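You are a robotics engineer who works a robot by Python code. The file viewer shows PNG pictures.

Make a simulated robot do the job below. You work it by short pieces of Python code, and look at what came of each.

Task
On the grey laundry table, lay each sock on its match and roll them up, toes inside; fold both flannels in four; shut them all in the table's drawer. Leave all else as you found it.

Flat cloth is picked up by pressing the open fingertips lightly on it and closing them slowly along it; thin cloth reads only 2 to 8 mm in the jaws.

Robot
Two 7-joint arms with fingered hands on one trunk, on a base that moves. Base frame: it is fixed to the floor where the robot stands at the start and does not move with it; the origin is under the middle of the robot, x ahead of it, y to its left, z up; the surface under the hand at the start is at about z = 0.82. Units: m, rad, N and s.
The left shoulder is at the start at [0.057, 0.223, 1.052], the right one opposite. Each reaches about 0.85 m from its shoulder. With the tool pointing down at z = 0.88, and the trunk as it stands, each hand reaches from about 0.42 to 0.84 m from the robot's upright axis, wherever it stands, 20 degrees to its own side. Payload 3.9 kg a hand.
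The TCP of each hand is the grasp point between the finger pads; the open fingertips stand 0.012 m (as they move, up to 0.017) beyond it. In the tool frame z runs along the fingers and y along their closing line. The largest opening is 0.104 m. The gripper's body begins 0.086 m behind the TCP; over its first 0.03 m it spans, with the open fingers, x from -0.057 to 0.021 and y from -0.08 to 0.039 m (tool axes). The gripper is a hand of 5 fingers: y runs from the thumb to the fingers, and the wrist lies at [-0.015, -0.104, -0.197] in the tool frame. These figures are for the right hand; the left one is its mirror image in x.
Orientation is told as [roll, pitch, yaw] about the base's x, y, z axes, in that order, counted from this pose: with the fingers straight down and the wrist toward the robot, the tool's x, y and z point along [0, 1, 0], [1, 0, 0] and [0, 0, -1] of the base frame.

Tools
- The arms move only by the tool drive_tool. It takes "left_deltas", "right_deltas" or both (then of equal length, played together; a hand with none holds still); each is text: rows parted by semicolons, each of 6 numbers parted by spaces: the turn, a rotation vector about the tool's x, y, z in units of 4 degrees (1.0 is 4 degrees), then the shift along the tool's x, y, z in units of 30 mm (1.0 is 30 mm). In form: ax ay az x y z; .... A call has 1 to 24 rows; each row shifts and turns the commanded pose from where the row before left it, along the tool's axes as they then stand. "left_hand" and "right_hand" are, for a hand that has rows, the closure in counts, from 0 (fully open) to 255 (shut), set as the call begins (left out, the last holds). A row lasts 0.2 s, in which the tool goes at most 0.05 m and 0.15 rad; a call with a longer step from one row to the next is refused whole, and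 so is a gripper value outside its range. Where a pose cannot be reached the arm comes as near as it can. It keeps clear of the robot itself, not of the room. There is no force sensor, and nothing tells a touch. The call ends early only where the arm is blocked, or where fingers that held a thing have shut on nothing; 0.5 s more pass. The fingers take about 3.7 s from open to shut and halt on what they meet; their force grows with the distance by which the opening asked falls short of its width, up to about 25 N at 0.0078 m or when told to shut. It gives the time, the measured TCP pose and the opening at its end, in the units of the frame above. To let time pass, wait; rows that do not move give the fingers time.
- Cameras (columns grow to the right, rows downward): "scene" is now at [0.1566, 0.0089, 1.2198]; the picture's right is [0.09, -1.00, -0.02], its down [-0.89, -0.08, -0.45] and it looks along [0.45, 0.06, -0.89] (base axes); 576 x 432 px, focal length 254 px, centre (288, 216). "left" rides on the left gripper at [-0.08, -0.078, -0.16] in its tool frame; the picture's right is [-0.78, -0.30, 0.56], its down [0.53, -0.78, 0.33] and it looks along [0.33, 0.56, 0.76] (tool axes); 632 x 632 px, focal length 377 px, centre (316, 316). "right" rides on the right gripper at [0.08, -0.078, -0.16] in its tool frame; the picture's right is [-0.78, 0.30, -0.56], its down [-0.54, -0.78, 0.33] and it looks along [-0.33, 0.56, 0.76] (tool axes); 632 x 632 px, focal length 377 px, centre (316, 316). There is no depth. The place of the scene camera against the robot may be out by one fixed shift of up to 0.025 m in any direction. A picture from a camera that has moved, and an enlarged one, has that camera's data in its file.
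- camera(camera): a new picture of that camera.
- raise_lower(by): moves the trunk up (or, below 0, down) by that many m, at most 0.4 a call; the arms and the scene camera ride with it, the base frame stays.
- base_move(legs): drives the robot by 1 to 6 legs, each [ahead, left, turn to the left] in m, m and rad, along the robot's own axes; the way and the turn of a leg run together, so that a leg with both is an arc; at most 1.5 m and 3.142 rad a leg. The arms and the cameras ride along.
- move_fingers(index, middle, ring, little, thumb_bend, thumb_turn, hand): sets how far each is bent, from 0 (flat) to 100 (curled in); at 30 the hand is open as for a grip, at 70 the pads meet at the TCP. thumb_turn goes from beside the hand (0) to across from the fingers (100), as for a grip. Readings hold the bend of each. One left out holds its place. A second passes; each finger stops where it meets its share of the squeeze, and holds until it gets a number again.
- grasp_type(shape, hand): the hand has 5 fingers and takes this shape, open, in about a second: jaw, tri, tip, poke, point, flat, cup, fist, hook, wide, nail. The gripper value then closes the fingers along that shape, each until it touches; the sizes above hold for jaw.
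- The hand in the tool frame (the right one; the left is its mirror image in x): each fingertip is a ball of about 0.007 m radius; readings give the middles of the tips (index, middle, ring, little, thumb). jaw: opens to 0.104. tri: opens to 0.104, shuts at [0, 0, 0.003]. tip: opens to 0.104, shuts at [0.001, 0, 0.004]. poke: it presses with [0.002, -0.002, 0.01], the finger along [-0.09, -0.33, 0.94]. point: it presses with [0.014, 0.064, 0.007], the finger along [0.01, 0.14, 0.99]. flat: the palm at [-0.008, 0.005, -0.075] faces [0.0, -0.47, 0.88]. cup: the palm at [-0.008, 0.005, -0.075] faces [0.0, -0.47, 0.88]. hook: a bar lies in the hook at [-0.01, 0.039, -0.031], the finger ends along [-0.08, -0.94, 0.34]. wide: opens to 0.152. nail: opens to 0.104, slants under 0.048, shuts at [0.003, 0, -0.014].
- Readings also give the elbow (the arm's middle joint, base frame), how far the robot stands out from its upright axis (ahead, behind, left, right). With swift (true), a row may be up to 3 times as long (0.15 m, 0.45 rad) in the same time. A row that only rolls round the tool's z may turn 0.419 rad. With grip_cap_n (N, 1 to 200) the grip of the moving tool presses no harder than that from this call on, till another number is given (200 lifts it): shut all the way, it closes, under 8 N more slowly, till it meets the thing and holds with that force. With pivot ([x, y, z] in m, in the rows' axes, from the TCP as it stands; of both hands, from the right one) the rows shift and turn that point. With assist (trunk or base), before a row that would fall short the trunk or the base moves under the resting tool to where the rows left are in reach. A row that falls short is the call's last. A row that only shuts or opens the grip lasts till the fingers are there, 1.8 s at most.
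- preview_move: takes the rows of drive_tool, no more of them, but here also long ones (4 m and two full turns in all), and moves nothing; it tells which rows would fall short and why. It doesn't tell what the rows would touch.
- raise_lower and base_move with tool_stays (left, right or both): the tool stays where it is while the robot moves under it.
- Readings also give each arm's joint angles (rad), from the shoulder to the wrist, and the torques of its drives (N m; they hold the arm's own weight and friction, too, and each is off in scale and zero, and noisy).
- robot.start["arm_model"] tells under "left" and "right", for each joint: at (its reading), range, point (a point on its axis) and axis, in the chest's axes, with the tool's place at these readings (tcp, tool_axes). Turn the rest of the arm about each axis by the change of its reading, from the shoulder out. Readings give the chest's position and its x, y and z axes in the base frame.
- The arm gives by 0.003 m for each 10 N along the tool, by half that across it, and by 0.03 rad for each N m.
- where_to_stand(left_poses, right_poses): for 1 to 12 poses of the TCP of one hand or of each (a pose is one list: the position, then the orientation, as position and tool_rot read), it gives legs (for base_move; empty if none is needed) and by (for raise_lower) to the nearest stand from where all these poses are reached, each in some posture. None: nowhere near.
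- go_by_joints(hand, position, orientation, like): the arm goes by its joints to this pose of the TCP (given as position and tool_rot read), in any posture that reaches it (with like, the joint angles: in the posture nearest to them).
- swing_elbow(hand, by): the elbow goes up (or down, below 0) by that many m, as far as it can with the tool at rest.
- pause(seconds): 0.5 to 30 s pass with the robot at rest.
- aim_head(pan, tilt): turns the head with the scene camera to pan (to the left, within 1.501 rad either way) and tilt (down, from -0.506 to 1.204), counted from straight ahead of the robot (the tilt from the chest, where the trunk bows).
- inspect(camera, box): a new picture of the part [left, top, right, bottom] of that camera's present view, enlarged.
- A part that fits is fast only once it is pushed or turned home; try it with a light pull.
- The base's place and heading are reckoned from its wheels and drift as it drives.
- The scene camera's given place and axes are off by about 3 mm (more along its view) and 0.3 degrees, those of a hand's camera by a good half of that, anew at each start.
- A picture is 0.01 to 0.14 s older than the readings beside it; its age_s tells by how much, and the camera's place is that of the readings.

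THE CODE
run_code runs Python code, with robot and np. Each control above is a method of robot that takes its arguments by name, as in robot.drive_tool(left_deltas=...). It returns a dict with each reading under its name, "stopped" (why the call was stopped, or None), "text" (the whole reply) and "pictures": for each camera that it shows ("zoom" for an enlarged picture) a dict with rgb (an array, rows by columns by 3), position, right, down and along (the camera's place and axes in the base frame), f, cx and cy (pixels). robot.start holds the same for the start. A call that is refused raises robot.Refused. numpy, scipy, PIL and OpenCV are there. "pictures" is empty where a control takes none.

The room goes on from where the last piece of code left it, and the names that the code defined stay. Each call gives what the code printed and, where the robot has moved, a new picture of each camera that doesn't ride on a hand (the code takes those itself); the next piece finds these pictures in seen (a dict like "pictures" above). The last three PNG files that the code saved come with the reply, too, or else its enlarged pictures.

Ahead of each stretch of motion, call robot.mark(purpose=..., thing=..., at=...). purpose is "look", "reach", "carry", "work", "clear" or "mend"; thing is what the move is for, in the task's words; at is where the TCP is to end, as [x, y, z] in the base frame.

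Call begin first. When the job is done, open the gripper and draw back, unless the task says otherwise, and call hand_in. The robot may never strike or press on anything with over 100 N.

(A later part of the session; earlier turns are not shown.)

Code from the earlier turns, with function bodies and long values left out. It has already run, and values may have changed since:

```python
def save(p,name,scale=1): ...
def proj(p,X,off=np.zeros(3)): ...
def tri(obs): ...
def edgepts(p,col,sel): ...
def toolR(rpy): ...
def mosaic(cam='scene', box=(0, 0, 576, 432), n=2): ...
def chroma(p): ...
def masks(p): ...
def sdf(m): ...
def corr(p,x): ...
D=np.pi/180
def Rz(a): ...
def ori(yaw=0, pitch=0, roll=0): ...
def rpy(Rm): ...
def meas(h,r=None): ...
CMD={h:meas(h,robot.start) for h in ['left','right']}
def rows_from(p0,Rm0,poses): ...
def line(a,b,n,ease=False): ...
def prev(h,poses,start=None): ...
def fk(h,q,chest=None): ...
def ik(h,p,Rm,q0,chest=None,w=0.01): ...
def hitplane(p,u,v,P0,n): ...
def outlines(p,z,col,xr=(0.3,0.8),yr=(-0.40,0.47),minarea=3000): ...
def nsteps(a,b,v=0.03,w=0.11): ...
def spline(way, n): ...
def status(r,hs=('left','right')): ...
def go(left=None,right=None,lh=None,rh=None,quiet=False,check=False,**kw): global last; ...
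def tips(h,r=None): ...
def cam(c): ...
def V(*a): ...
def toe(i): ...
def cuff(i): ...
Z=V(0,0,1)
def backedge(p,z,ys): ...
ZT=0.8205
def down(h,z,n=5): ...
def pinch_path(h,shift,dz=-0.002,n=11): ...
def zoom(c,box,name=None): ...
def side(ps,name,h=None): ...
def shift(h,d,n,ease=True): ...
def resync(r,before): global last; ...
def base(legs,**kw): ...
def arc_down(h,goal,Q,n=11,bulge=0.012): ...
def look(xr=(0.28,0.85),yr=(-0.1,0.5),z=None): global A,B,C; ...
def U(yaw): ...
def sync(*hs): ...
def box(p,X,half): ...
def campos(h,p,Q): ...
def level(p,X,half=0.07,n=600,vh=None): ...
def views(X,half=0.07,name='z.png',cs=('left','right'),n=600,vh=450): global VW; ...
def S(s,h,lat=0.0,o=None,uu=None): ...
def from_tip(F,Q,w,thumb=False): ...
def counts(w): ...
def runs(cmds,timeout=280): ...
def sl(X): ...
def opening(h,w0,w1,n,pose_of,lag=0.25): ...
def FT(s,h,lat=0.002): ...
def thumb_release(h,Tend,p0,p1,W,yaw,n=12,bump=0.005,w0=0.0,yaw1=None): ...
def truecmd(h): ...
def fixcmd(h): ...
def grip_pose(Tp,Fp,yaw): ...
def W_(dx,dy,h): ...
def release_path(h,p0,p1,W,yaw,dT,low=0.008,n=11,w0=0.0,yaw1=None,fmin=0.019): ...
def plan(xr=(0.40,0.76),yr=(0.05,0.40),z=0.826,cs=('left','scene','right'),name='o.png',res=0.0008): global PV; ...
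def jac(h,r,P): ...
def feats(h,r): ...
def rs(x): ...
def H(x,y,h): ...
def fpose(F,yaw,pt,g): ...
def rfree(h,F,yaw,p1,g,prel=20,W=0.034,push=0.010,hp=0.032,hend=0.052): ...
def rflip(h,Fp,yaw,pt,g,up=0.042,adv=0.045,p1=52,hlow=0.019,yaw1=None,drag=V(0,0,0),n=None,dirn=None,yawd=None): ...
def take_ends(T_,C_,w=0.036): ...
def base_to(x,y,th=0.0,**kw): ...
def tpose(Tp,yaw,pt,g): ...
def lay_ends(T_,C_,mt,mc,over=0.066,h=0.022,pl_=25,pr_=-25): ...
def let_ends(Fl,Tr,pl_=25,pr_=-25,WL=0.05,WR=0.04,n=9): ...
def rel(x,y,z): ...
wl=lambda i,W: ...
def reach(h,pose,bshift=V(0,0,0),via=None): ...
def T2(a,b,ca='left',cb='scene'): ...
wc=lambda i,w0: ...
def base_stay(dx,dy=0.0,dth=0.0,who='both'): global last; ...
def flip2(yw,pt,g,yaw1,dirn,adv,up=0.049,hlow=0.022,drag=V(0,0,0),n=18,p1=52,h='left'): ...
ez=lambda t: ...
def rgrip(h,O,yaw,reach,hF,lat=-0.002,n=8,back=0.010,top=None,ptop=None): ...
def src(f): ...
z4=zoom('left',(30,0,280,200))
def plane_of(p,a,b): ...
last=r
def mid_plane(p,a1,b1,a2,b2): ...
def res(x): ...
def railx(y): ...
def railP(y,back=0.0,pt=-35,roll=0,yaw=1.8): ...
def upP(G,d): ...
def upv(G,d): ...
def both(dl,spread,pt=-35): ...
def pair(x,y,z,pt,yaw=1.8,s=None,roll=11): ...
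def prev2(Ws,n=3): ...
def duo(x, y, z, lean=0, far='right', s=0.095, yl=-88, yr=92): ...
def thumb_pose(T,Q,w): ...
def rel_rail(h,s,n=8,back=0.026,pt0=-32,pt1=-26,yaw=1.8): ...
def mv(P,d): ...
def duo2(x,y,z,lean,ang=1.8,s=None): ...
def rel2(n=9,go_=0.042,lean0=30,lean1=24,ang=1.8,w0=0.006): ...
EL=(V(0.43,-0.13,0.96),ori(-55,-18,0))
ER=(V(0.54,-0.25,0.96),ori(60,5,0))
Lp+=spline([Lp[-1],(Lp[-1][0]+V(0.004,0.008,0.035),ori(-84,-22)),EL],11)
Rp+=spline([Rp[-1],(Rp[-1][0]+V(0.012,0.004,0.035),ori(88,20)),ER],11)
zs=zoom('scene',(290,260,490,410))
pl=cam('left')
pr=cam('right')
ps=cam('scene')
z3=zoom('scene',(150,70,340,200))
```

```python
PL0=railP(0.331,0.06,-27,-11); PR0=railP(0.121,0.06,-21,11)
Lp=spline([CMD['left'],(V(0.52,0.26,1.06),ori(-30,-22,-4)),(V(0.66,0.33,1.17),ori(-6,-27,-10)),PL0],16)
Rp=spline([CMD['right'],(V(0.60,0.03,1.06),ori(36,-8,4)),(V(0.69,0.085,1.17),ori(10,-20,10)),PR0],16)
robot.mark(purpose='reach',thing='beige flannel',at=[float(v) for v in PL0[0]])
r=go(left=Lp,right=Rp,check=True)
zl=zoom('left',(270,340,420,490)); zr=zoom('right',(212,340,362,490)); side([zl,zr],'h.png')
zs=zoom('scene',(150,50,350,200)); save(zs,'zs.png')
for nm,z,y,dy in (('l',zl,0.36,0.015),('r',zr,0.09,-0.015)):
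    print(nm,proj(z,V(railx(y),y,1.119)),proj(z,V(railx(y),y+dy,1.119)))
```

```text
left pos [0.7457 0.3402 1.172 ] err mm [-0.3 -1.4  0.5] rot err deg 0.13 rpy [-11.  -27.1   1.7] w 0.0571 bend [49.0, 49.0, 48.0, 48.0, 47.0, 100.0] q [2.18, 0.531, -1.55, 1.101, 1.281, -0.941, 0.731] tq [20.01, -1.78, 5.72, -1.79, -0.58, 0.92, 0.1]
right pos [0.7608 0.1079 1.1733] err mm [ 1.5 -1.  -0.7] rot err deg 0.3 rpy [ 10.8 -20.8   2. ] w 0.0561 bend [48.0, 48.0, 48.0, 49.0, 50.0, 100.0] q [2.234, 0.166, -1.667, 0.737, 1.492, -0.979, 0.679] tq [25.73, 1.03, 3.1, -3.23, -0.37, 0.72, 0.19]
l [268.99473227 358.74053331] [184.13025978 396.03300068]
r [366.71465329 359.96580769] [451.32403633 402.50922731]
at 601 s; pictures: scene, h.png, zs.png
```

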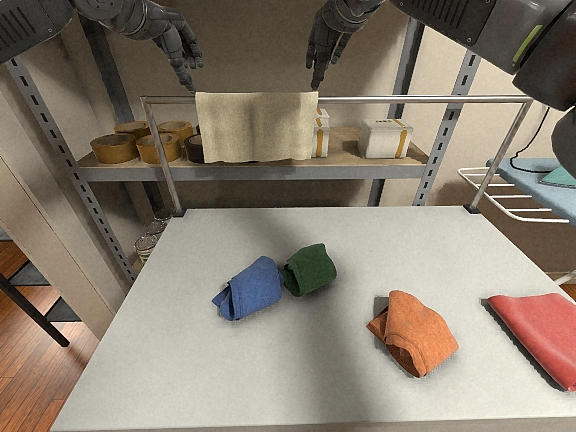

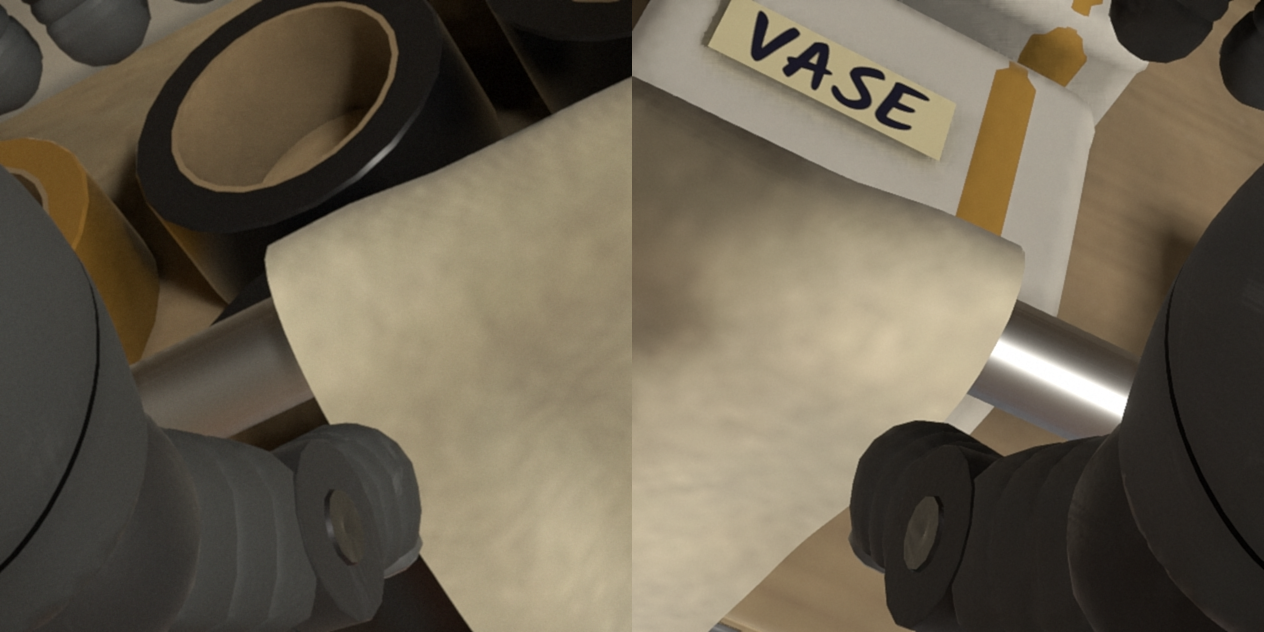

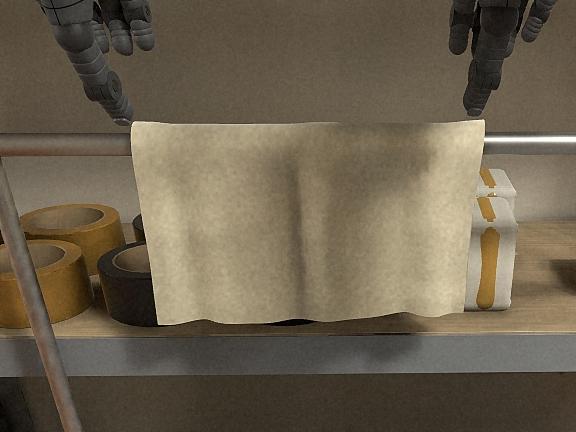

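```python
GL=railP(0.331,0.0,-25,-11); GR=railP(0.119,0.0,-15,11); GR=(GR[0]+V(0.001,0,0),GR[1])
robot.mark(purpose='reach',thing='beige flannel',at=[float(v) for v in GL[0]])
go(left=line(CMD['left'],GL,6,True),right=line(CMD['right'],GR,6,True),lh=counts(0.046),rh=counts(0.046),check=True)
robot.mark(purpose='work',thing='beige flannel',at=[float(v) for v in GL[0]])
r=go(left=[GL]*7,right=[GR]*7,lh=255,rh=255,grip_cap_n=5)
gap=lambda h:(lambda t:min(t[0][1],t[1][1])-t[4][1]-0.014)(np.array(last[h+'_fingertips']))
print(gap('left'),gap('right'))
assert 0.016<gap('left')<0.028 and 0.016<gap('right')<0.028
def upv(G,d,pt): return (G[0]+V(np.sin(pt*D),0,np.cos(pt*D))*d,G[1])
ds=np.r_[np.linspace(0.002,0.019,12),0.021,0.023,0.025]
r=go(left=[upv(GL,d,-25) for d in ds],right=[upv(GR,d,-15) for d in ds],lh=255,rh=255,grip_cap_n=5)
print(gap('left'),gap('right'))
zl=zoom('left',(230,290,450,510)); zr=zoom('right',(182,290,402,510)); side([zl,zr],'h.png')
zs=zoom('scene',(150,50,350,200)); save(zs,'zs.png')
```

```text
left pos [0.7724 0.3299 1.1199] err mm [-0.7 -1.1  0.9] rot err deg 0.27 rpy [-11.1 -25.2   1.7] w 0.0451 bend [53.0, 52.0, 52.0, 52.0, 52.0, 100.0] q [2.093, 0.48, -1.58, 1.031, 1.267, -0.866, 0.735] tq [20.21, -1.27, 5.67, -1.46, -0.56, 1.04, 0.12]
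right pos [0.7824 0.1188 1.1189] err mm [ 1.3 -0.2 -0.1] rot err deg 0.38 rpy [ 11.1 -14.7   2. ] w 0.0469 bend [52.0, 52.0, 52.0, 52.0, 51.0, 100.0] q [2.122, 0.023, -1.613, 0.456, 1.545, -1.007, 0.511] tq [26.91, 1.11, 2.02, -2.35, -0.22, 0.84, 0.11]
left pos [0.7744 0.3306 1.1211] err mm [ 1.3 -0.4  2.1] rot err deg 0.45 rpy [-11.  -25.3   1.5] w 0.0096 bend [62.0, 63.0, 67.0, 69.0, 64.0, 100.0] q [2.096, 0.482, -1.578, 1.031, 1.267, -0.866, 0.731] tq [19.19, -1.76, 5.0, -0.38, 0.25, 0.0, 0.11]
right pos [0.7847 0.1185 1.1197] err mm [ 3.6 -0.5  0.7] rot err deg 0.32 rpy [ 11.  -15.    2.1] w 0.0089 bend [63.0, 66.0, 67.0, 70.0, 62.0, 100.0] q [2.126, 0.028, -1.613, 0.466, 1.543, -1.002, 0.513] tq [25.84, 1.45, 1.71, -0.58, 0.19, -0.53, 0.14]
0.0194 0.0177
left pos [0.7621 0.3293 1.1426] err mm [-0.4 -1.7  0.9] rot err deg 0.27 rpy [-11.1 -25.2   1.7] w 0.0043 bend [70.0, 69.0, 70.0, 71.0, 67.0, 100.0] q [2.128, 0.483, -1.559, 1.04, 1.281, -0.913, 0.726] tq [20.0, -1.67, 5.78, -1.96, -0.47, 1.0, 0.08]
right pos [0.775  0.1177 1.1431] err mm [ 0.4 -1.3 -0. ] rot err deg 0.24 rpy [ 11.  -14.8   1.9] w 0.0004 bend [68.0, 70.0, 70.0, 71.0, 66.0, 100.0] q [2.157, 0.005, -1.587, 0.417, 1.548, -1.047, 0.483] tq [25.62, 1.15, 1.99, -2.01, -0.1, 0.53, 0.05]
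0.004399999999999999 0.0031000000000000003
at 610 s; pictures: scene, h.png, zs.png
```

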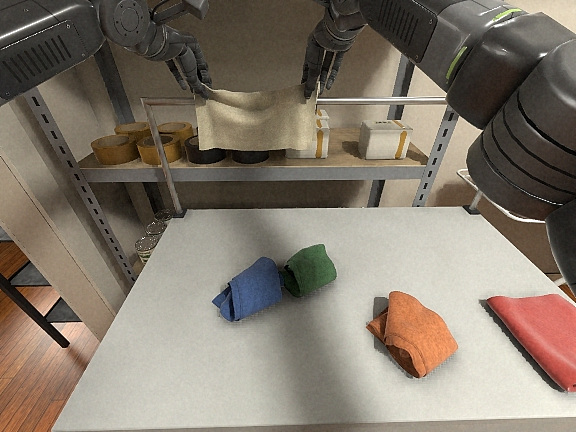

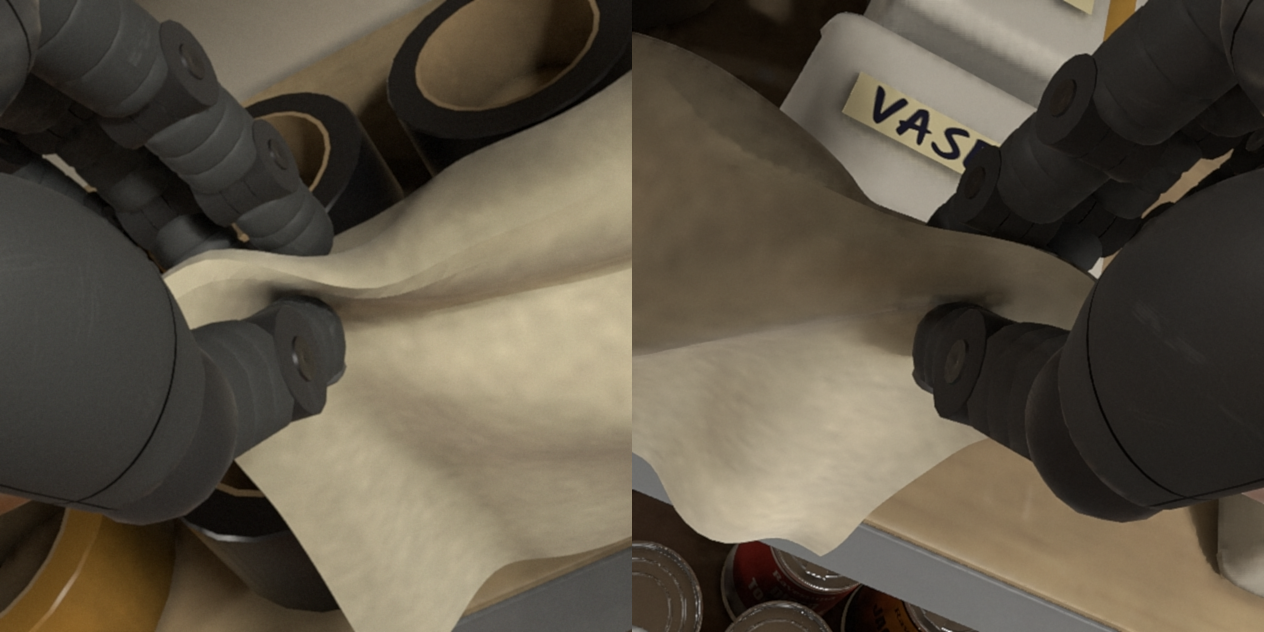

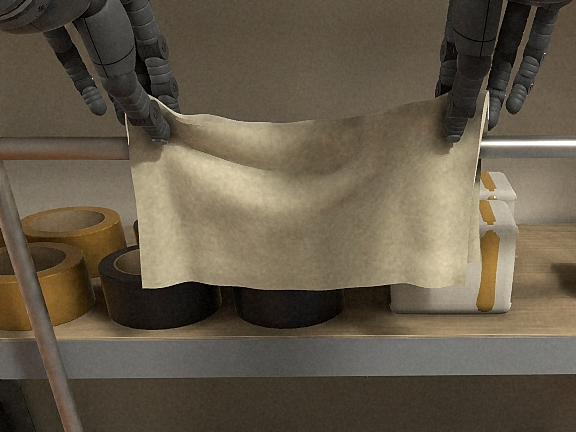

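```python
Pl,Pr=CMD['left'],CMD['right']; mid0=(Pl[0]+Pr[0])/2; sep=np.linalg.norm(Pl[0]-Pr[0]); print(mid0,sep)
y0=mid0[1]
W=[((Pl[0]+V(-0.012,0.001,0.018),ori(1.8,-26,-11)),(Pr[0]+V(-0.014,-0.001,0.018),ori(1.8,-19,11))),
   pair(0.72,y0-0.002,1.205,-27,s=sep+0.006),pair(0.67,y0-0.01,1.215,-28,s=sep+0.006),pair(0.635,y0-0.04,1.16,-25,s=sep+0.006),pair(0.645,y0-0.11,1.05,-22,s=sep+0.006)]
sep+=0.006
robot.mark(purpose='carry',thing='beige flannel',at=[0.645,-0.06,1.05])
Lp=[Pl]+spline([Pl]+[w[0] for w in W],21); Rp=[Pr]+spline([Pr]+[w[1] for w in W],21)
r=go(left=Lp,right=Rp,lh=255,rh=255,grip_cap_n=12,check=True)
print(gap('left'),gap('right'))
zs=zoom('scene',(200,100,440,280)); save(zs,'zs0.png')
assert min(gap('left'),gap('right'))>-0.002
base_to(0.007,-0.125,0.01)
pl=cam('left'); pr=cam('right'); side([pl,pr],'h.png')
zs=zoom('scene',(200,100,440,280)); save(zs,'zs.png')
```

```text
[0.76855703 0.225      1.14240292] 0.21234974276308105
left pos [0.6409 0.2225 1.0513] err mm [-0.7 -1.6  1.3] rot err deg 0.22 rpy [-10.9 -22.1   1.6] w 0.0034 bend [70.0, 70.0, 71.0, 72.0, 67.0, 100.0] q [2.133, 0.552, -1.665, 1.707, 0.979, -1.115, 1.395] tq [17.35, -0.78, 7.13, -2.79, -0.98, 0.54, 0.03]
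right pos [0.6477 0.0031 1.0491] err mm [-0.7 -2.8 -0.9] rot err deg 0.35 rpy [ 11.3 -22.1   1.9] w 0.0 bend [68.0, 71.0, 71.0, 71.0, 66.0, 100.0] q [2.293, 0.784, -1.899, 1.749, 1.127, -0.855, 1.237] tq [20.07, -2.58, 4.84, -3.7, -0.58, 0.4, 0.14]
0.0023999999999999976 0.002
base [0.0038, -0.1297, 0.003] None [0.6421, -0.0699, 1.0518] [0.6463, -0.289, 1.049]
at 619 s; pictures: scene, zs0.png, h.png, zs.png
```

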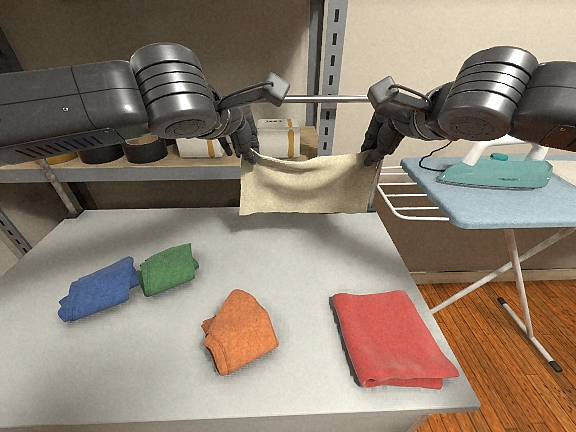

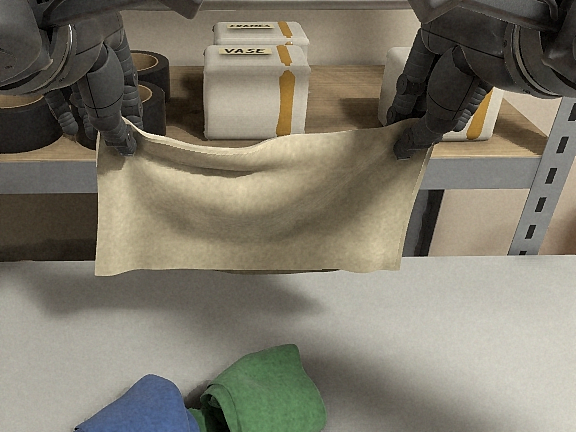

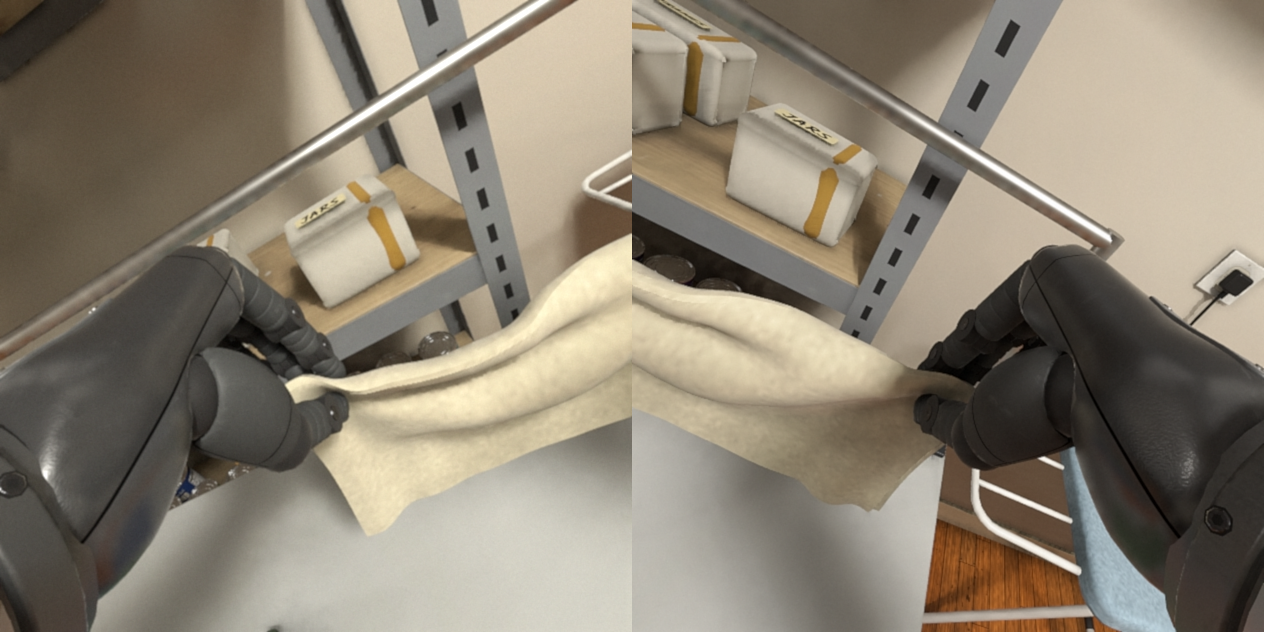

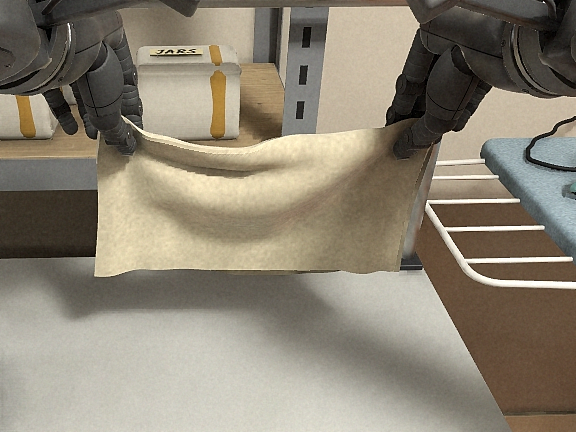

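```python
sep=np.linalg.norm(CMD['left'][0]-CMD['right'][0]); print(sep)
YC=-0.2
W1=[pair(0.695,-0.19,1.015,-24,s=sep+0.004),pair(0.728,YC,0.978,-28,s=sep+0.008)]
sep+=0.008
W2=[pair(0.697,YC,0.950,-32),pair(0.652,YC,0.920,-32),pair(0.607,YC,0.884,-32),pair(0.575,YC,0.855,-32),pair(0.556,YC,ZT+0.017,-32)]
Lp=spline([CMD['left']]+[w[0] for w in W1],7)+spline([W1[-1][0]]+[w[0] for w in W2],13)
Rp=spline([CMD['right']]+[w[1] for w in W1],7)+spline([W1[-1][1]]+[w[1] for w in W2],13)
robot.mark(purpose='work',thing='beige flannel',at=[float(v) for v in Lp[-1][0]])
r=go(left=Lp,right=Rp,check=True)
pl=cam('left'); pr=cam('right'); side([pl,pr],'h.png')
zs=zoom('scene',(220,190,460,370)); save(zs,'zs.png')
```

```text
0.2179777207781239
left pos [ 0.5521 -0.0882  0.8387] err mm [-0.4 -1.1  1.2] rot err deg 0.31 rpy [-11.  -32.    1.5] w 0.0034 bend [70.0, 70.0, 71.0, 72.0, 67.0, 100.0] q [1.656, 0.567, -1.861, 2.122, 0.08, -1.377, 1.939] tq [15.37, -1.01, 6.3, -0.09, -1.07, -0.09, 0.07]
right pos [ 0.5594 -0.3147  0.8379] err mm [-0.1 -1.8  0.4] rot err deg 0.33 rpy [ 11.  -32.1   2.1] w 0.0 bend [67.0, 70.0, 71.0, 71.0, 68.0, 100.0] q [1.618, 1.072, -1.826, 2.185, -0.01, -0.916, 1.803] tq [13.79, 0.93, 3.91, 0.67, -0.35, 0.02, 0.06]
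at 624 s; pictures: scene, h.png, zs.png
```

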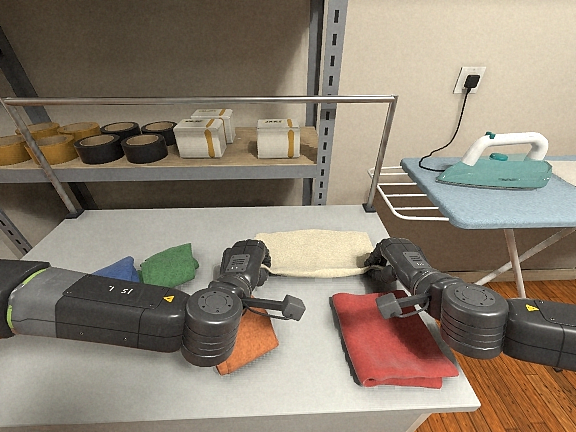

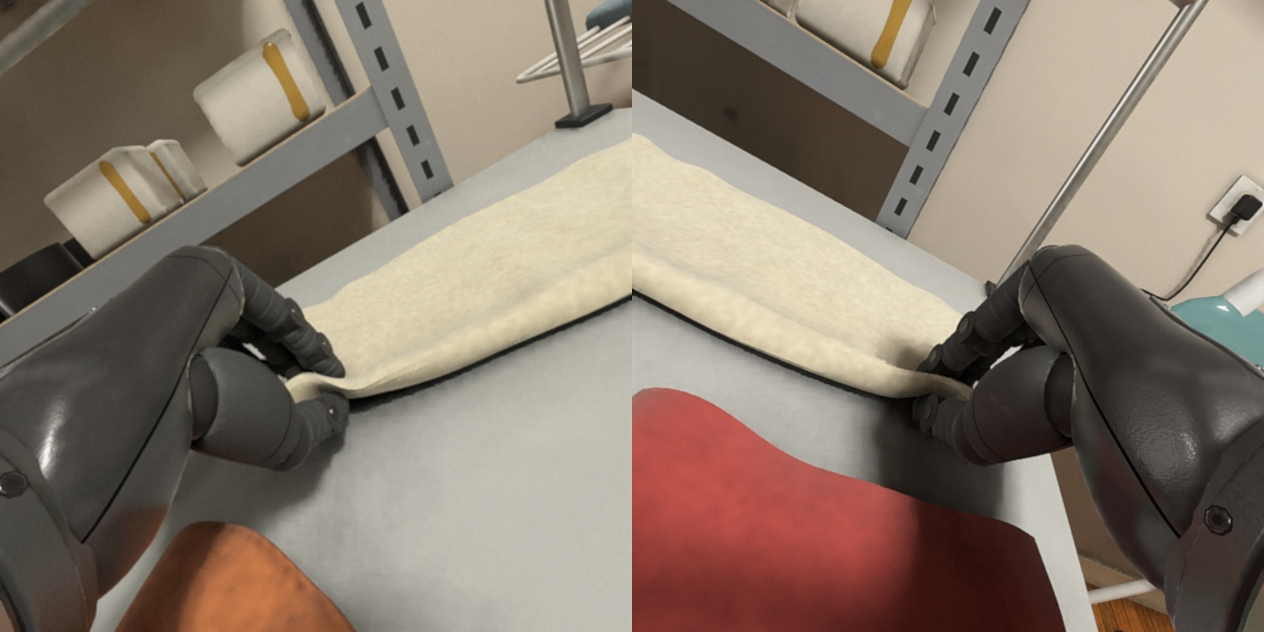

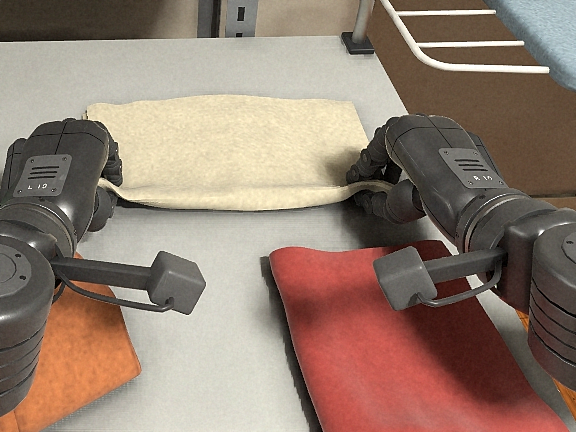

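```python
Lp=rel_rail('left',-1,back=0.022); Rp=rel_rail('right',1,back=0.022)
EL=(V(0.548,-0.08,0.925),ori(-35,-8,0)); ER=(V(0.59,-0.33,0.925),ori(40,-8,0))
Lp+=spline([Lp[-1],(Lp[-1][0]+V(-0.003,0,0.03),ori(-6,-20,-8)),EL],9); Rp+=spline([Rp[-1],(Rp[-1][0]+V(-0.001,0,0.03),ori(10,-20,8)),ER],9)
robot.mark(purpose='clear',thing='beige flannel',at=[float(v) for v in EL[0]])
r=go(left=Lp,right=Rp,lh=counts(0.072),rh=counts(0.072),check=True)
plan(xr=(0.45,0.78),yr=(-0.40,-0.02),z=0.826,res=0.0008)
zs=zoom('scene',(220,190,460,370)); save(zs,'zs.png')
pl=cam('left'); pr=cam('right'); side([pl,pr],'h.png')
```

```text
left pos [ 0.5483 -0.0811  0.926 ] err mm [ 0.3 -1.1  1. ] rot err deg 0.34 rpy [ -0.1  -8.1 -35.3] w 0.0731 bend [43.0, 42.0, 42.0, 43.0, 42.0, 99.0] q [2.075, 0.665, -1.817, 1.902, 1.269, -0.829, 0.812] tq [16.34, -1.69, 7.09, -2.83, -0.52, 0.69, 0.09]
right pos [ 0.591  -0.3301  0.9252] err mm [ 1.  -0.1  0.2] rot err deg 0.26 rpy [ 0.1 -8.2 40.1] w 0.0718 bend [42.0, 42.0, 43.0, 42.0, 43.0, 99.0] q [2.168, 0.939, -1.991, 1.71, 1.798, -0.682, 0.016] tq [18.87, -2.93, 5.08, -3.54, 0.07, 0.71, 0.21]
at 629 s; pictures: scene, o.png, zs.png, h.png
```

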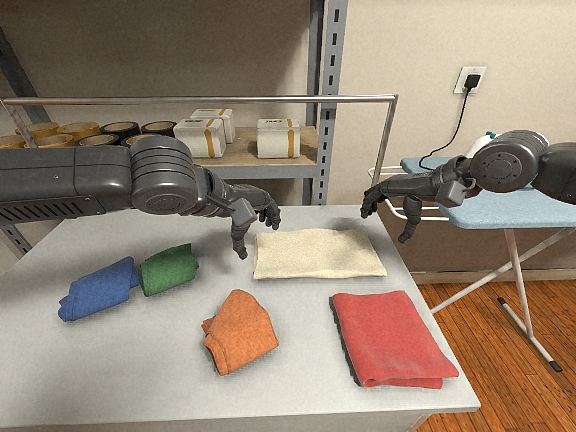

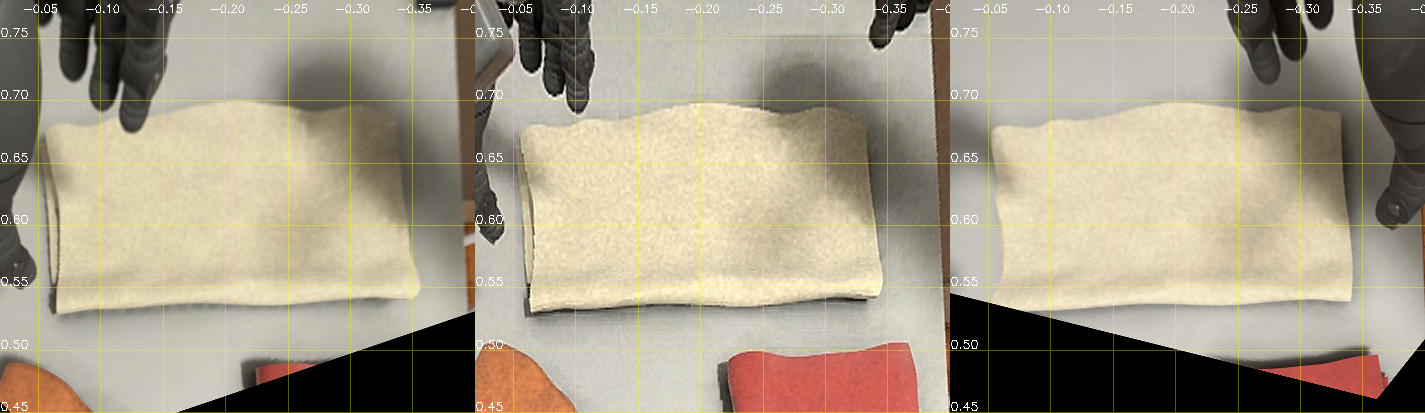

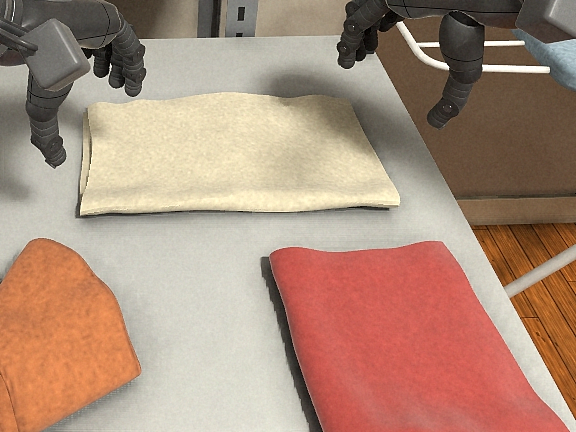

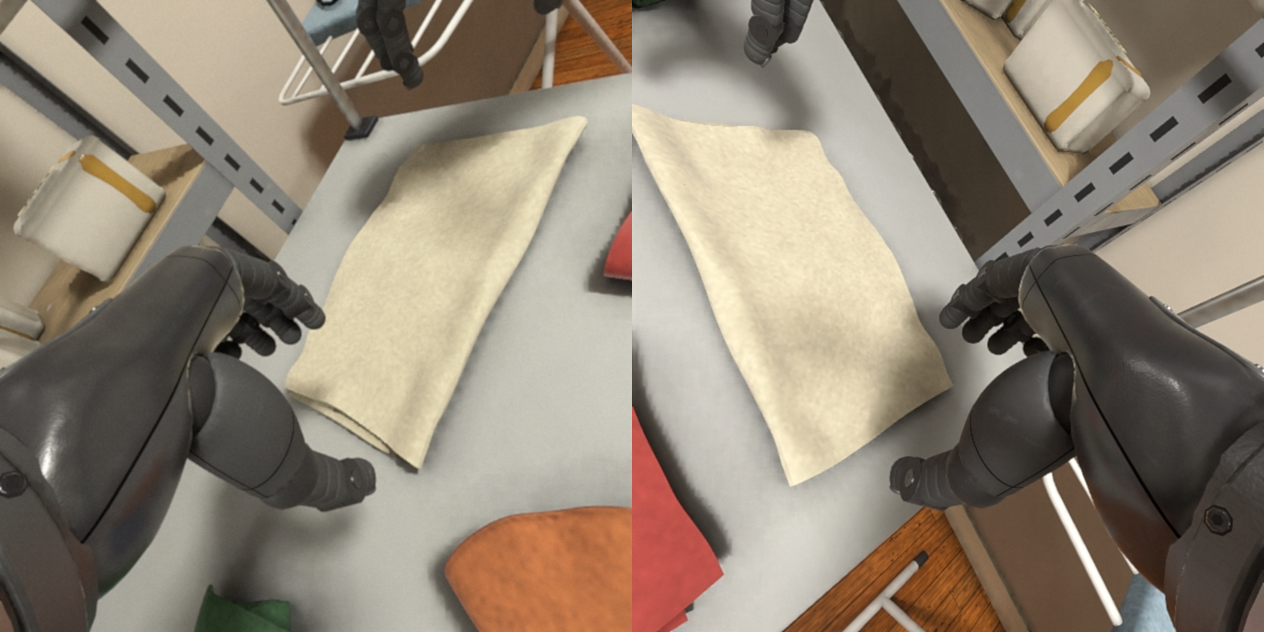

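```python
GL=(V(0.562,-0.207,0.8335),ori(-87,-1)); GR=(V(0.655,-0.2005,0.8335),ori(93,-1))
Lp=spline([CMD['left'],(V(0.55,-0.16,0.905),ori(-68,-4)),(GL[0]+Z*0.035,GL[1]),(GL[0]+Z*0.004,GL[1])],14)+[(GL[0]+Z*0.0015,GL[1]),GL]
Rp=spline([CMD['right'],(V(0.652,-0.262,0.905),ori(72,-4)),(GR[0]+Z*0.035,GR[1]),(GR[0]+Z*0.004,GR[1])],14)+[(GR[0]+Z*0.0015,GR[1]),GR]
robot.mark(purpose='reach',thing='beige flannel',at=[float(v) for v in GL[0]])
r=go(left=Lp,right=Rp,check=True)
for h in CMD: print(h,(tips(h)-Z*ZT).round(4).tolist())
```

```text
left pos [ 0.5619 -0.2083  0.8362] err mm [-0.1 -1.3  2.7] rot err deg 0.21 rpy [  0.2  -1.1 -87.1] w 0.0729 bend [42.0, 42.0, 42.0, 43.0, 42.0, 99.0] q [1.714, 0.211, -1.599, 1.204, 1.944, -0.97, -0.66] tq [17.81, -1.49, 5.28, -1.12, 0.25, 0.46, 0.0]
right pos [ 0.6559 -0.1992  0.8366] err mm [0.9 1.3 3.1] rot err deg 0.29 rpy [ 0.  -1.1 93.3] w 0.0716 bend [43.0, 42.0, 43.0, 42.0, 43.0, 99.0] q [1.719, 0.211, -1.62, 0.595, 2.248, -1.333, -1.333] tq [22.64, -0.4, 2.06, -1.27, 0.24, 0.03, 0.06]
left [[0.5585, -0.2515, 0.0127], [0.5748, -0.2512, 0.0123], [0.5917, -0.2494, 0.0163], [0.6065, -0.2499, 0.0299], [0.5593, -0.1631, 0.012]]
right [[0.6469, -0.1555, 0.012], [0.6639, -0.156, 0.0131], [0.6803, -0.154, 0.017], [0.696, -0.1521, 0.0295], [0.6593, -0.2438, 0.0119]]
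at 633 s; pictures: scene
```

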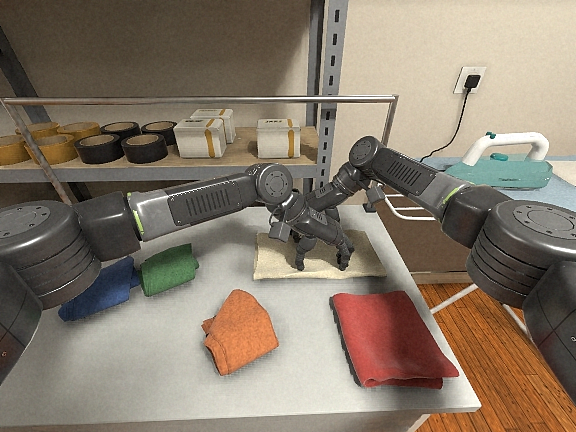

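```python
robot.mark(purpose='work',thing='beige flannel',at=[0.562,-0.207,0.833])
r=go(left=pinch_path('left',V(0,0,0),-0.0005,13),right=pinch_path('right',V(0,0,0),-0.0005,13),lh=255,rh=255,grip_cap_n=14)
for h in CMD: print(h,(tips(h)-Z*ZT).round(4).tolist(),gap(h))
zs=zoom('scene',(240,190,400,310)); save(zs,'zs0.png')
assert min(gap('left'),gap('right'))>0.005
L0,R0_=CMD['left'],CMD['right']
W=[(0,0,0.05),(-0.003,-0.015,0.11),(-0.008,-0.06,0.155)]
Lp=spline([L0]+[mv(L0,V(*d)+V(-0.001,0,0)) for d in W],12); Rp=spline([R0_]+[mv(R0_,V(*d)+V(0.001,0,0)) for d in W],12)
robot.mark(purpose='work',thing='beige flannel',at=[float(v) for v in Lp[-1][0]])
r=go(left=Lp,right=Rp,check=True)
for h in CMD: print(h,np.array(r[h+'_fingertips']).round(4).tolist())
pl=cam('left'); pr=cam('right'); side([pl,pr],'h.png')
zs=zoom('scene',(250,160,450,310)); save(zs,'zs.png')
```

```text
left pos [ 0.562  -0.2084  0.8369] err mm [ 0.  -1.4  3.9] rot err deg 0.46 rpy [  0.4  -1.1 -87.2] w 0.0004 bend [70.0, 71.0, 71.0, 44.0, 62.0, 100.0] q [1.714, 0.211, -1.597, 1.199, 1.946, -0.974, -0.665] tq [17.23, -0.67, 4.57, -0.65, 0.18, 0.09, 0.14]
right pos [ 0.6546 -0.1979  0.8379] err mm [-0.4  2.6  4.9] rot err deg 0.52 rpy [ 0.1 -1.3 93.4] w 0.0 bend [69.0, 71.0, 72.0, 72.0, 63.0, 100.0] q [1.719, 0.209, -1.618, 0.595, 2.25, -1.335, -1.333] tq [21.89, 1.78, 1.75, -2.56, -0.41, 0.74, -0.03]
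left [[0.5582, -0.2104, 0.0127], [0.5759, -0.2096, 0.013], [0.5886, -0.208, 0.0157], [0.6071, -0.2484, 0.0292], [0.5638, -0.1878, 0.0125]] 0.0083
right [[0.6524, -0.1949, 0.0134], [0.6668, -0.1929, 0.0124], [0.6815, -0.1961, 0.0174], [0.6965, -0.1935, 0.0298], [0.656, -0.2166, 0.0128]] 0.007899999999999999
left pos [ 0.5532 -0.2687  0.9887] err mm [ 0.2 -1.7  0.7] rot err deg 0.35 rpy [  0.3  -1.  -87.2] w 0.0001 bend [70.0, 71.0, 71.0, 44.0, 62.0, 100.0] q [1.955, 0.021, -1.489, 1.0, 2.046, -1.182, -0.56] tq [19.85, 0.1, 6.46, -0.31, 1.16, 0.09, 0.29]
right pos [ 0.6485 -0.2601  0.988 ] err mm [ 0.5  0.4 -0. ] rot err deg 0.51 rpy [ 0.3 -1.3 93.3] w 0.0 bend [69.0, 70.0, 72.0, 72.0, 64.0, 100.0] q [1.951, 0.278, -1.574, 0.529, 2.281, -1.613, -1.283] tq [27.4, 0.52, 2.77, -2.72, 0.16, 0.77, -0.01]
left [[-0.0039, 0.0017, 0.0037], [0.0128, 0.0013, 0.0042], [0.028, 0.0019, 0.0], [0.0432, 0.0424, -0.0117], [0.003, -0.0198, 0.0033]]
right [[0.0017, 0.0039, 0.0034], [-0.0107, 0.003, 0.0063], [-0.027, 0.0002, 0.0], [-0.0421, 0.0022, -0.0124], [0.0012, -0.0169, 0.0035]]
at 642 s; pictures: scene, zs0.png, h.png, zs.png
```

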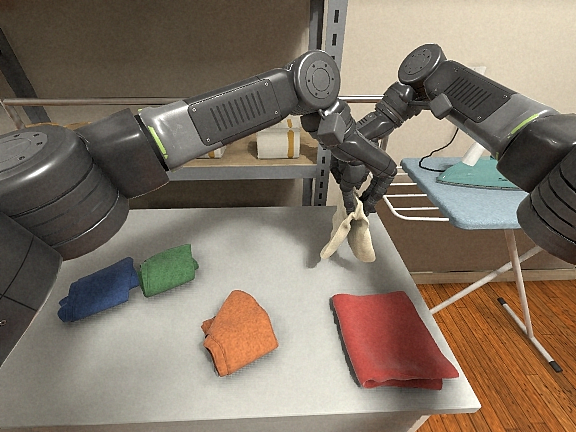

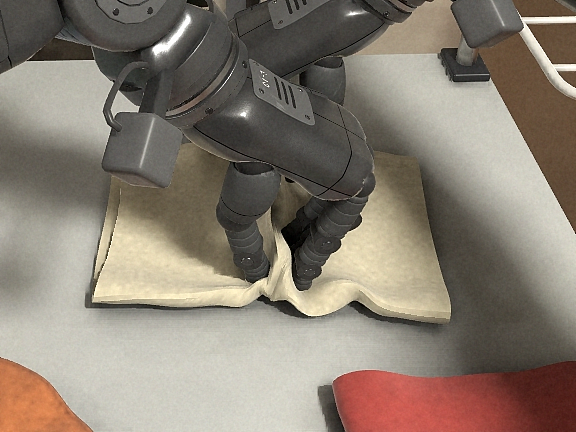

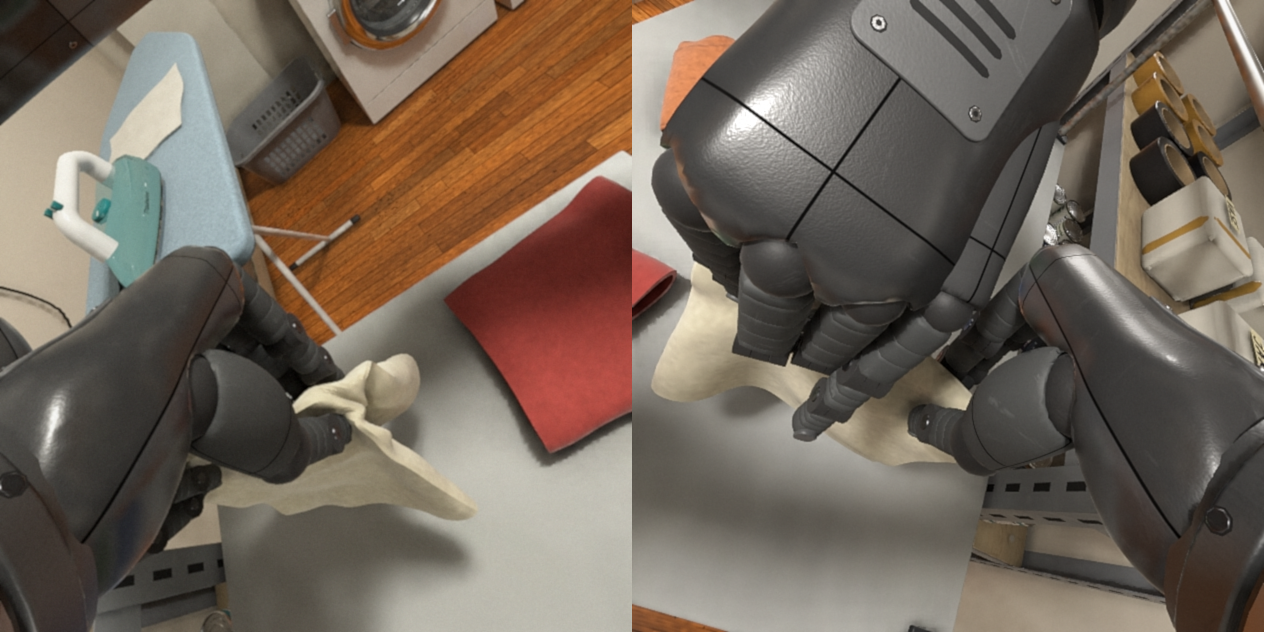

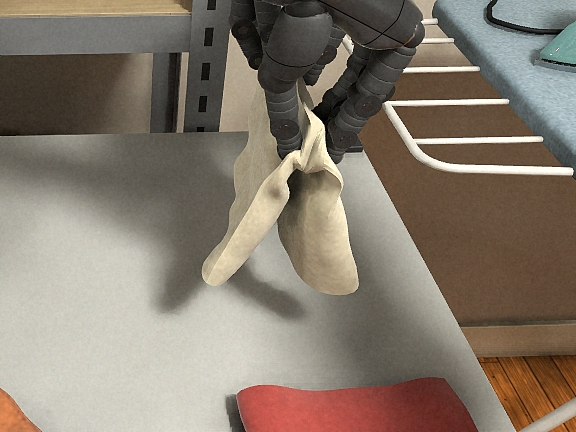

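```python
CL=V(0,-0.009,0.004); CR=V(0,-0.0067,0.004)
pl_=CMD['left'][0]+CMD['left'][1]@CL; pr_=CMD['right'][0]+CMD['right'][1]@CR; S2=np.linalg.norm(pr_-pl_); print(pl_,pr_,S2)
W1=[duo2(0.598,-0.36,0.975,8,0),duo2(0.598,-0.43,0.945,16,1),duo2(0.598,-0.44,0.905,22)]
W2=[duo2(0.598,-0.39,0.895,26),duo2(0.598,-0.33,0.875,29),duo2(0.597,-0.27,0.852,30,3),duo2(0.591,-0.21,0.844,30,10),duo2(0.572,-0.152,ZT+0.0195,30,20)]
Lp=spline([CMD['left']]+[w[0] for w in W1],10)+spline([W1[-1][0]]+[w[0] for w in W2],14)
Rp=spline([CMD['right']]+[w[1] for w in W1],10)+spline([W1[-1][1]]+[w[1] for w in W2],14)
robot.mark(purpose='work',thing='beige flannel',at=[float(v) for v in Lp[-1][0]])
r=go(left=Lp,right=Rp,check=True)
for h in CMD: print(h,(tips(h)-Z*ZT).round(4).tolist())
pl=cam('left'); pr=cam('right'); side([pl,pr],'h.png')
zs=zoom('scene',(230,190,430,340)); save(zs,'zs.png')
```

```text
[ 0.5525327  -0.25808342  0.98384354] [ 0.64834694 -0.26712008  0.98388368] 0.09623945135780856
left hand would fall short: row 7 (row 7: the arm would meet the robot's body; short by 0.015 m and 0.017 rad; another posture of the arm reaches the last pose; with assist the robot looks for a place from which the rows are in reach)
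left fingertips at the last pose, as now bent (base frame): [[0.526, -0.18, 0.846], [0.542, -0.174, 0.845], [0.555, -0.167, 0.848], [0.579, -0.19, 0.881], [0.526, -0.159, 0.836]]
right fingertips at the last pose, as now bent (base frame): [[0.612, -0.127, 0.835], [0.625, -0.125, 0.834], [0.64, -0.119, 0.84], [0.652, -0.106, 0.85], [0.621, -0.145, 0.846]]
Traceback (most recent call last):
  File "code216", line 8, in <module>
    r=go(left=Lp,right=Rp,check=True)
  File "code12", line 27, in go
    if 'fall short' in t: print(t); raise RuntimeError('would fall short')
                                    ^^^^^^^^^^^^^^^^^^^^^^^^^^^^^^^^^^^^^^
RuntimeError: would fall short
at 642 s; pictures: scene
```

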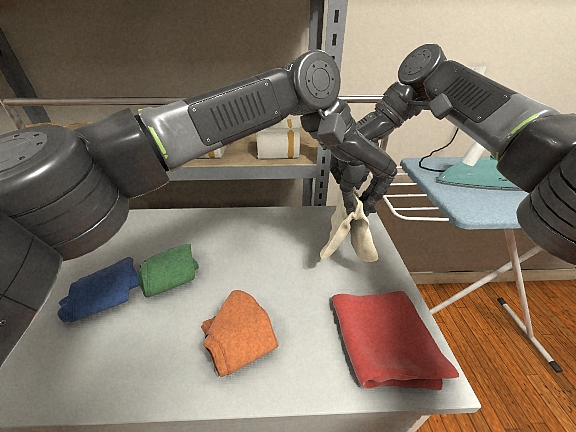

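```python
W1=[duo2(0.598,-0.35,0.972,14,0),duo2(0.597,-0.415,0.945,26,1),duo2(0.596,-0.437,0.903,31)]
W2=[duo2(0.596,-0.39,0.893,31),duo2(0.597,-0.33,0.875,30),duo2(0.597,-0.27,0.852,30,3),duo2(0.591,-0.21,0.844,30,10),duo2(0.572,-0.152,ZT+0.0195,30,20)]
Lp=spline([CMD['left']]+[w[0] for w in W1],10)+spline([W1[-1][0]]+[w[0] for w in W2],14)
Rp=spline([CMD['right']]+[w[1] for w in W1],10)+spline([W1[-1][1]]+[w[1] for w in W2],14)
r=go(left=Lp,right=Rp,check=True)
for h in CMD: print(h,(tips(h)-Z*ZT).round(4).tolist())
pl=cam('left'); pr=cam('right'); side([pl,pr],'h.png')
zs=zoom('scene',(230,190,430,340)); save(zs,'zs.png')
```

```text
left pos [ 0.5287 -0.1734  0.8502] err mm [-0.1  0.5  2.2] rot err deg 0.42 rpy [  0.2 -30.1 -70.5] w 0.0 bend [70.0, 71.0, 72.0, 44.0, 63.0, 100.0] q [1.662, 0.634, -1.731, 1.766, 1.815, -0.225, -0.374] tq [15.16, -0.17, 6.0, -0.11, 0.08, 0.49, 0.13]
right pos [ 0.6143 -0.1265  0.8407] err mm [-0.2  1.7  0.6] rot err deg 0.14 rpy [1.00e-01 3.01e+01 1.10e+02] w 0.0 bend [70.0, 71.0, 72.0, 72.0, 64.0, 100.0] q [1.794, -0.091, -1.676, 0.653, 1.805, -1.503, -1.182] tq [24.32, 0.29, 2.63, -2.0, 0.26, 0.23, 0.12]
left [[0.5261, -0.1778, 0.0273], [0.5418, -0.1721, 0.0268], [0.5541, -0.1641, 0.03], [0.5797, -0.188, 0.0612], [0.5284, -0.1581, 0.0182]]
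right [[0.6126, -0.1281, 0.0158], [0.6246, -0.1251, 0.0151], [0.6396, -0.1171, 0.0201], [0.6511, -0.1045, 0.0298], [0.619, -0.1435, 0.026]]
at 650 s; pictures: scene, h.png, zs.png
```

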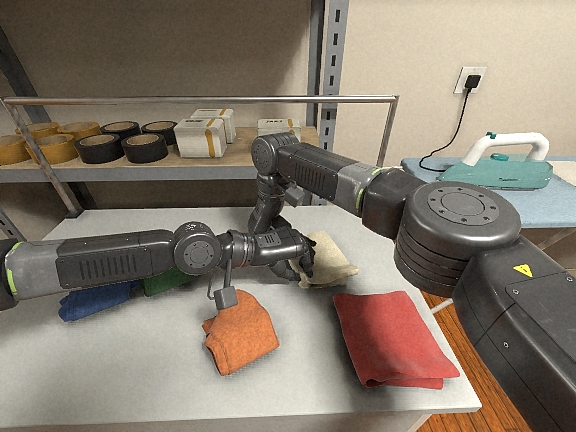

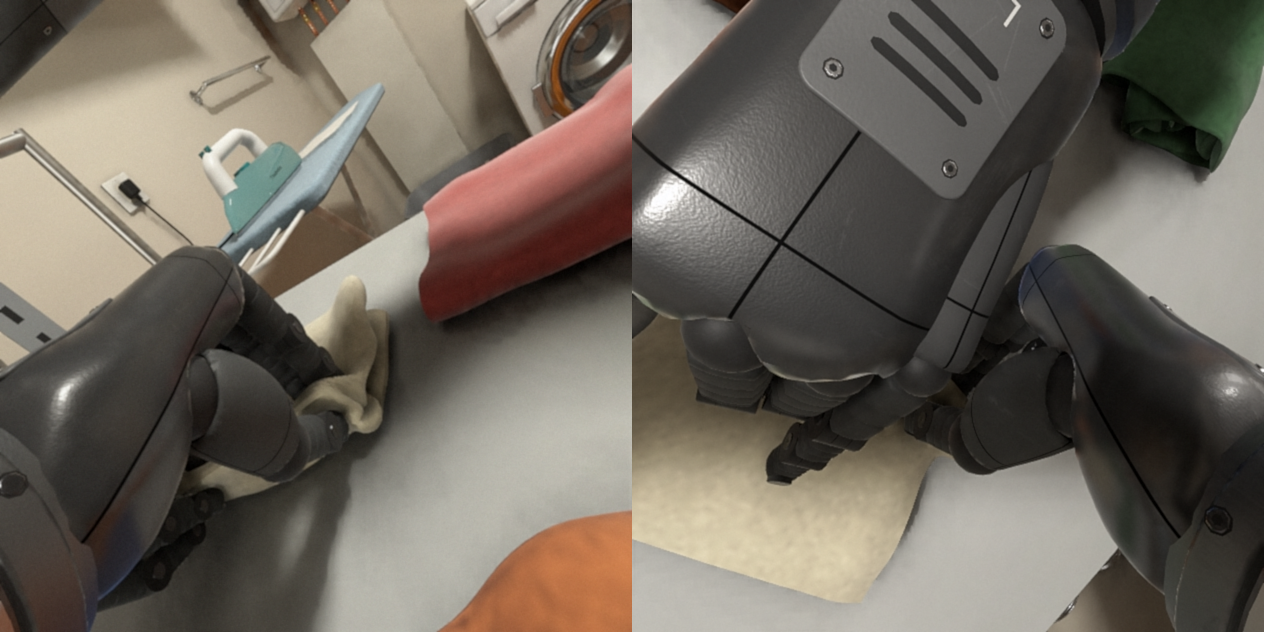

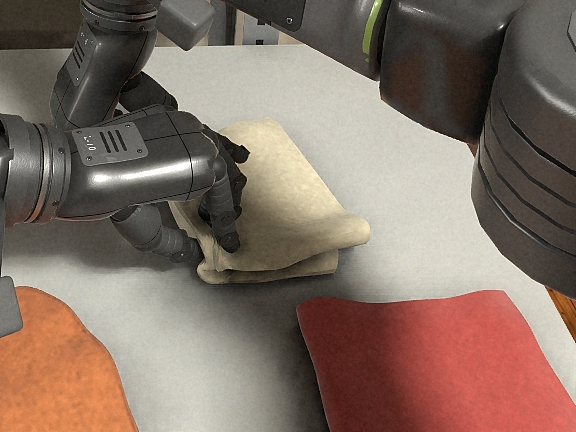

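```python
Lp,Rp=rel2(ang=20)
EL=(V(0.47,0.0,0.99),ori(-30,-20,0)); ER=(V(0.58,-0.26,0.99),ori(55,-5,0))
Lp+=spline([Lp[-1],(Lp[-1][0]+V(-0.002,0.008,0.04),ori(-66,-22)),EL],13); Rp+=spline([Rp[-1],(Rp[-1][0]+V(0.002,0.002,0.04),ori(104,20)),ER],13)
robot.mark(purpose='clear',thing='beige flannel',at=[float(v) for v in EL[0]])
r=go(left=Lp,right=Rp,lh=counts(0.056),rh=counts(0.056),check=True)
plan(xr=(0.45,0.73),yr=(-0.34,-0.05),z=0.83,res=0.0006)
zs=zoom('scene',(240,200,400,320)); save(zs,'zs.png')
pl=cam('left'); pr=cam('right'); side([pl,pr],'h.png')
```

```text
left pos [ 0.4693 -0.0014  0.9909] err mm [-0.7 -1.4  0.9] rot err deg 0.42 rpy [  0.2 -19.9 -30.4] w 0.0567 bend [48.0, 49.0, 49.0, 48.0, 48.0, 100.0] q [2.265, 1.08, -1.803, 2.335, 1.134, -0.876, 0.983] tq [11.5, -4.35, 6.4, -3.03, -0.74, 0.54, 0.14]
right pos [ 0.5803 -0.2602  0.9901] err mm [ 0.3 -0.2  0.1] rot err deg 0.34 rpy [ 0.1 -5.1 55.3] w 0.0559 bend [48.0, 49.0, 49.0, 48.0, 49.0, 100.0] q [1.946, 0.775, -1.482, 1.562, 1.838, -1.08, -0.166] tq [21.72, -0.34, 5.37, -2.11, 0.16, 0.62, 0.12]
at 655 s; pictures: scene, o.png, zs.png, h.png
```

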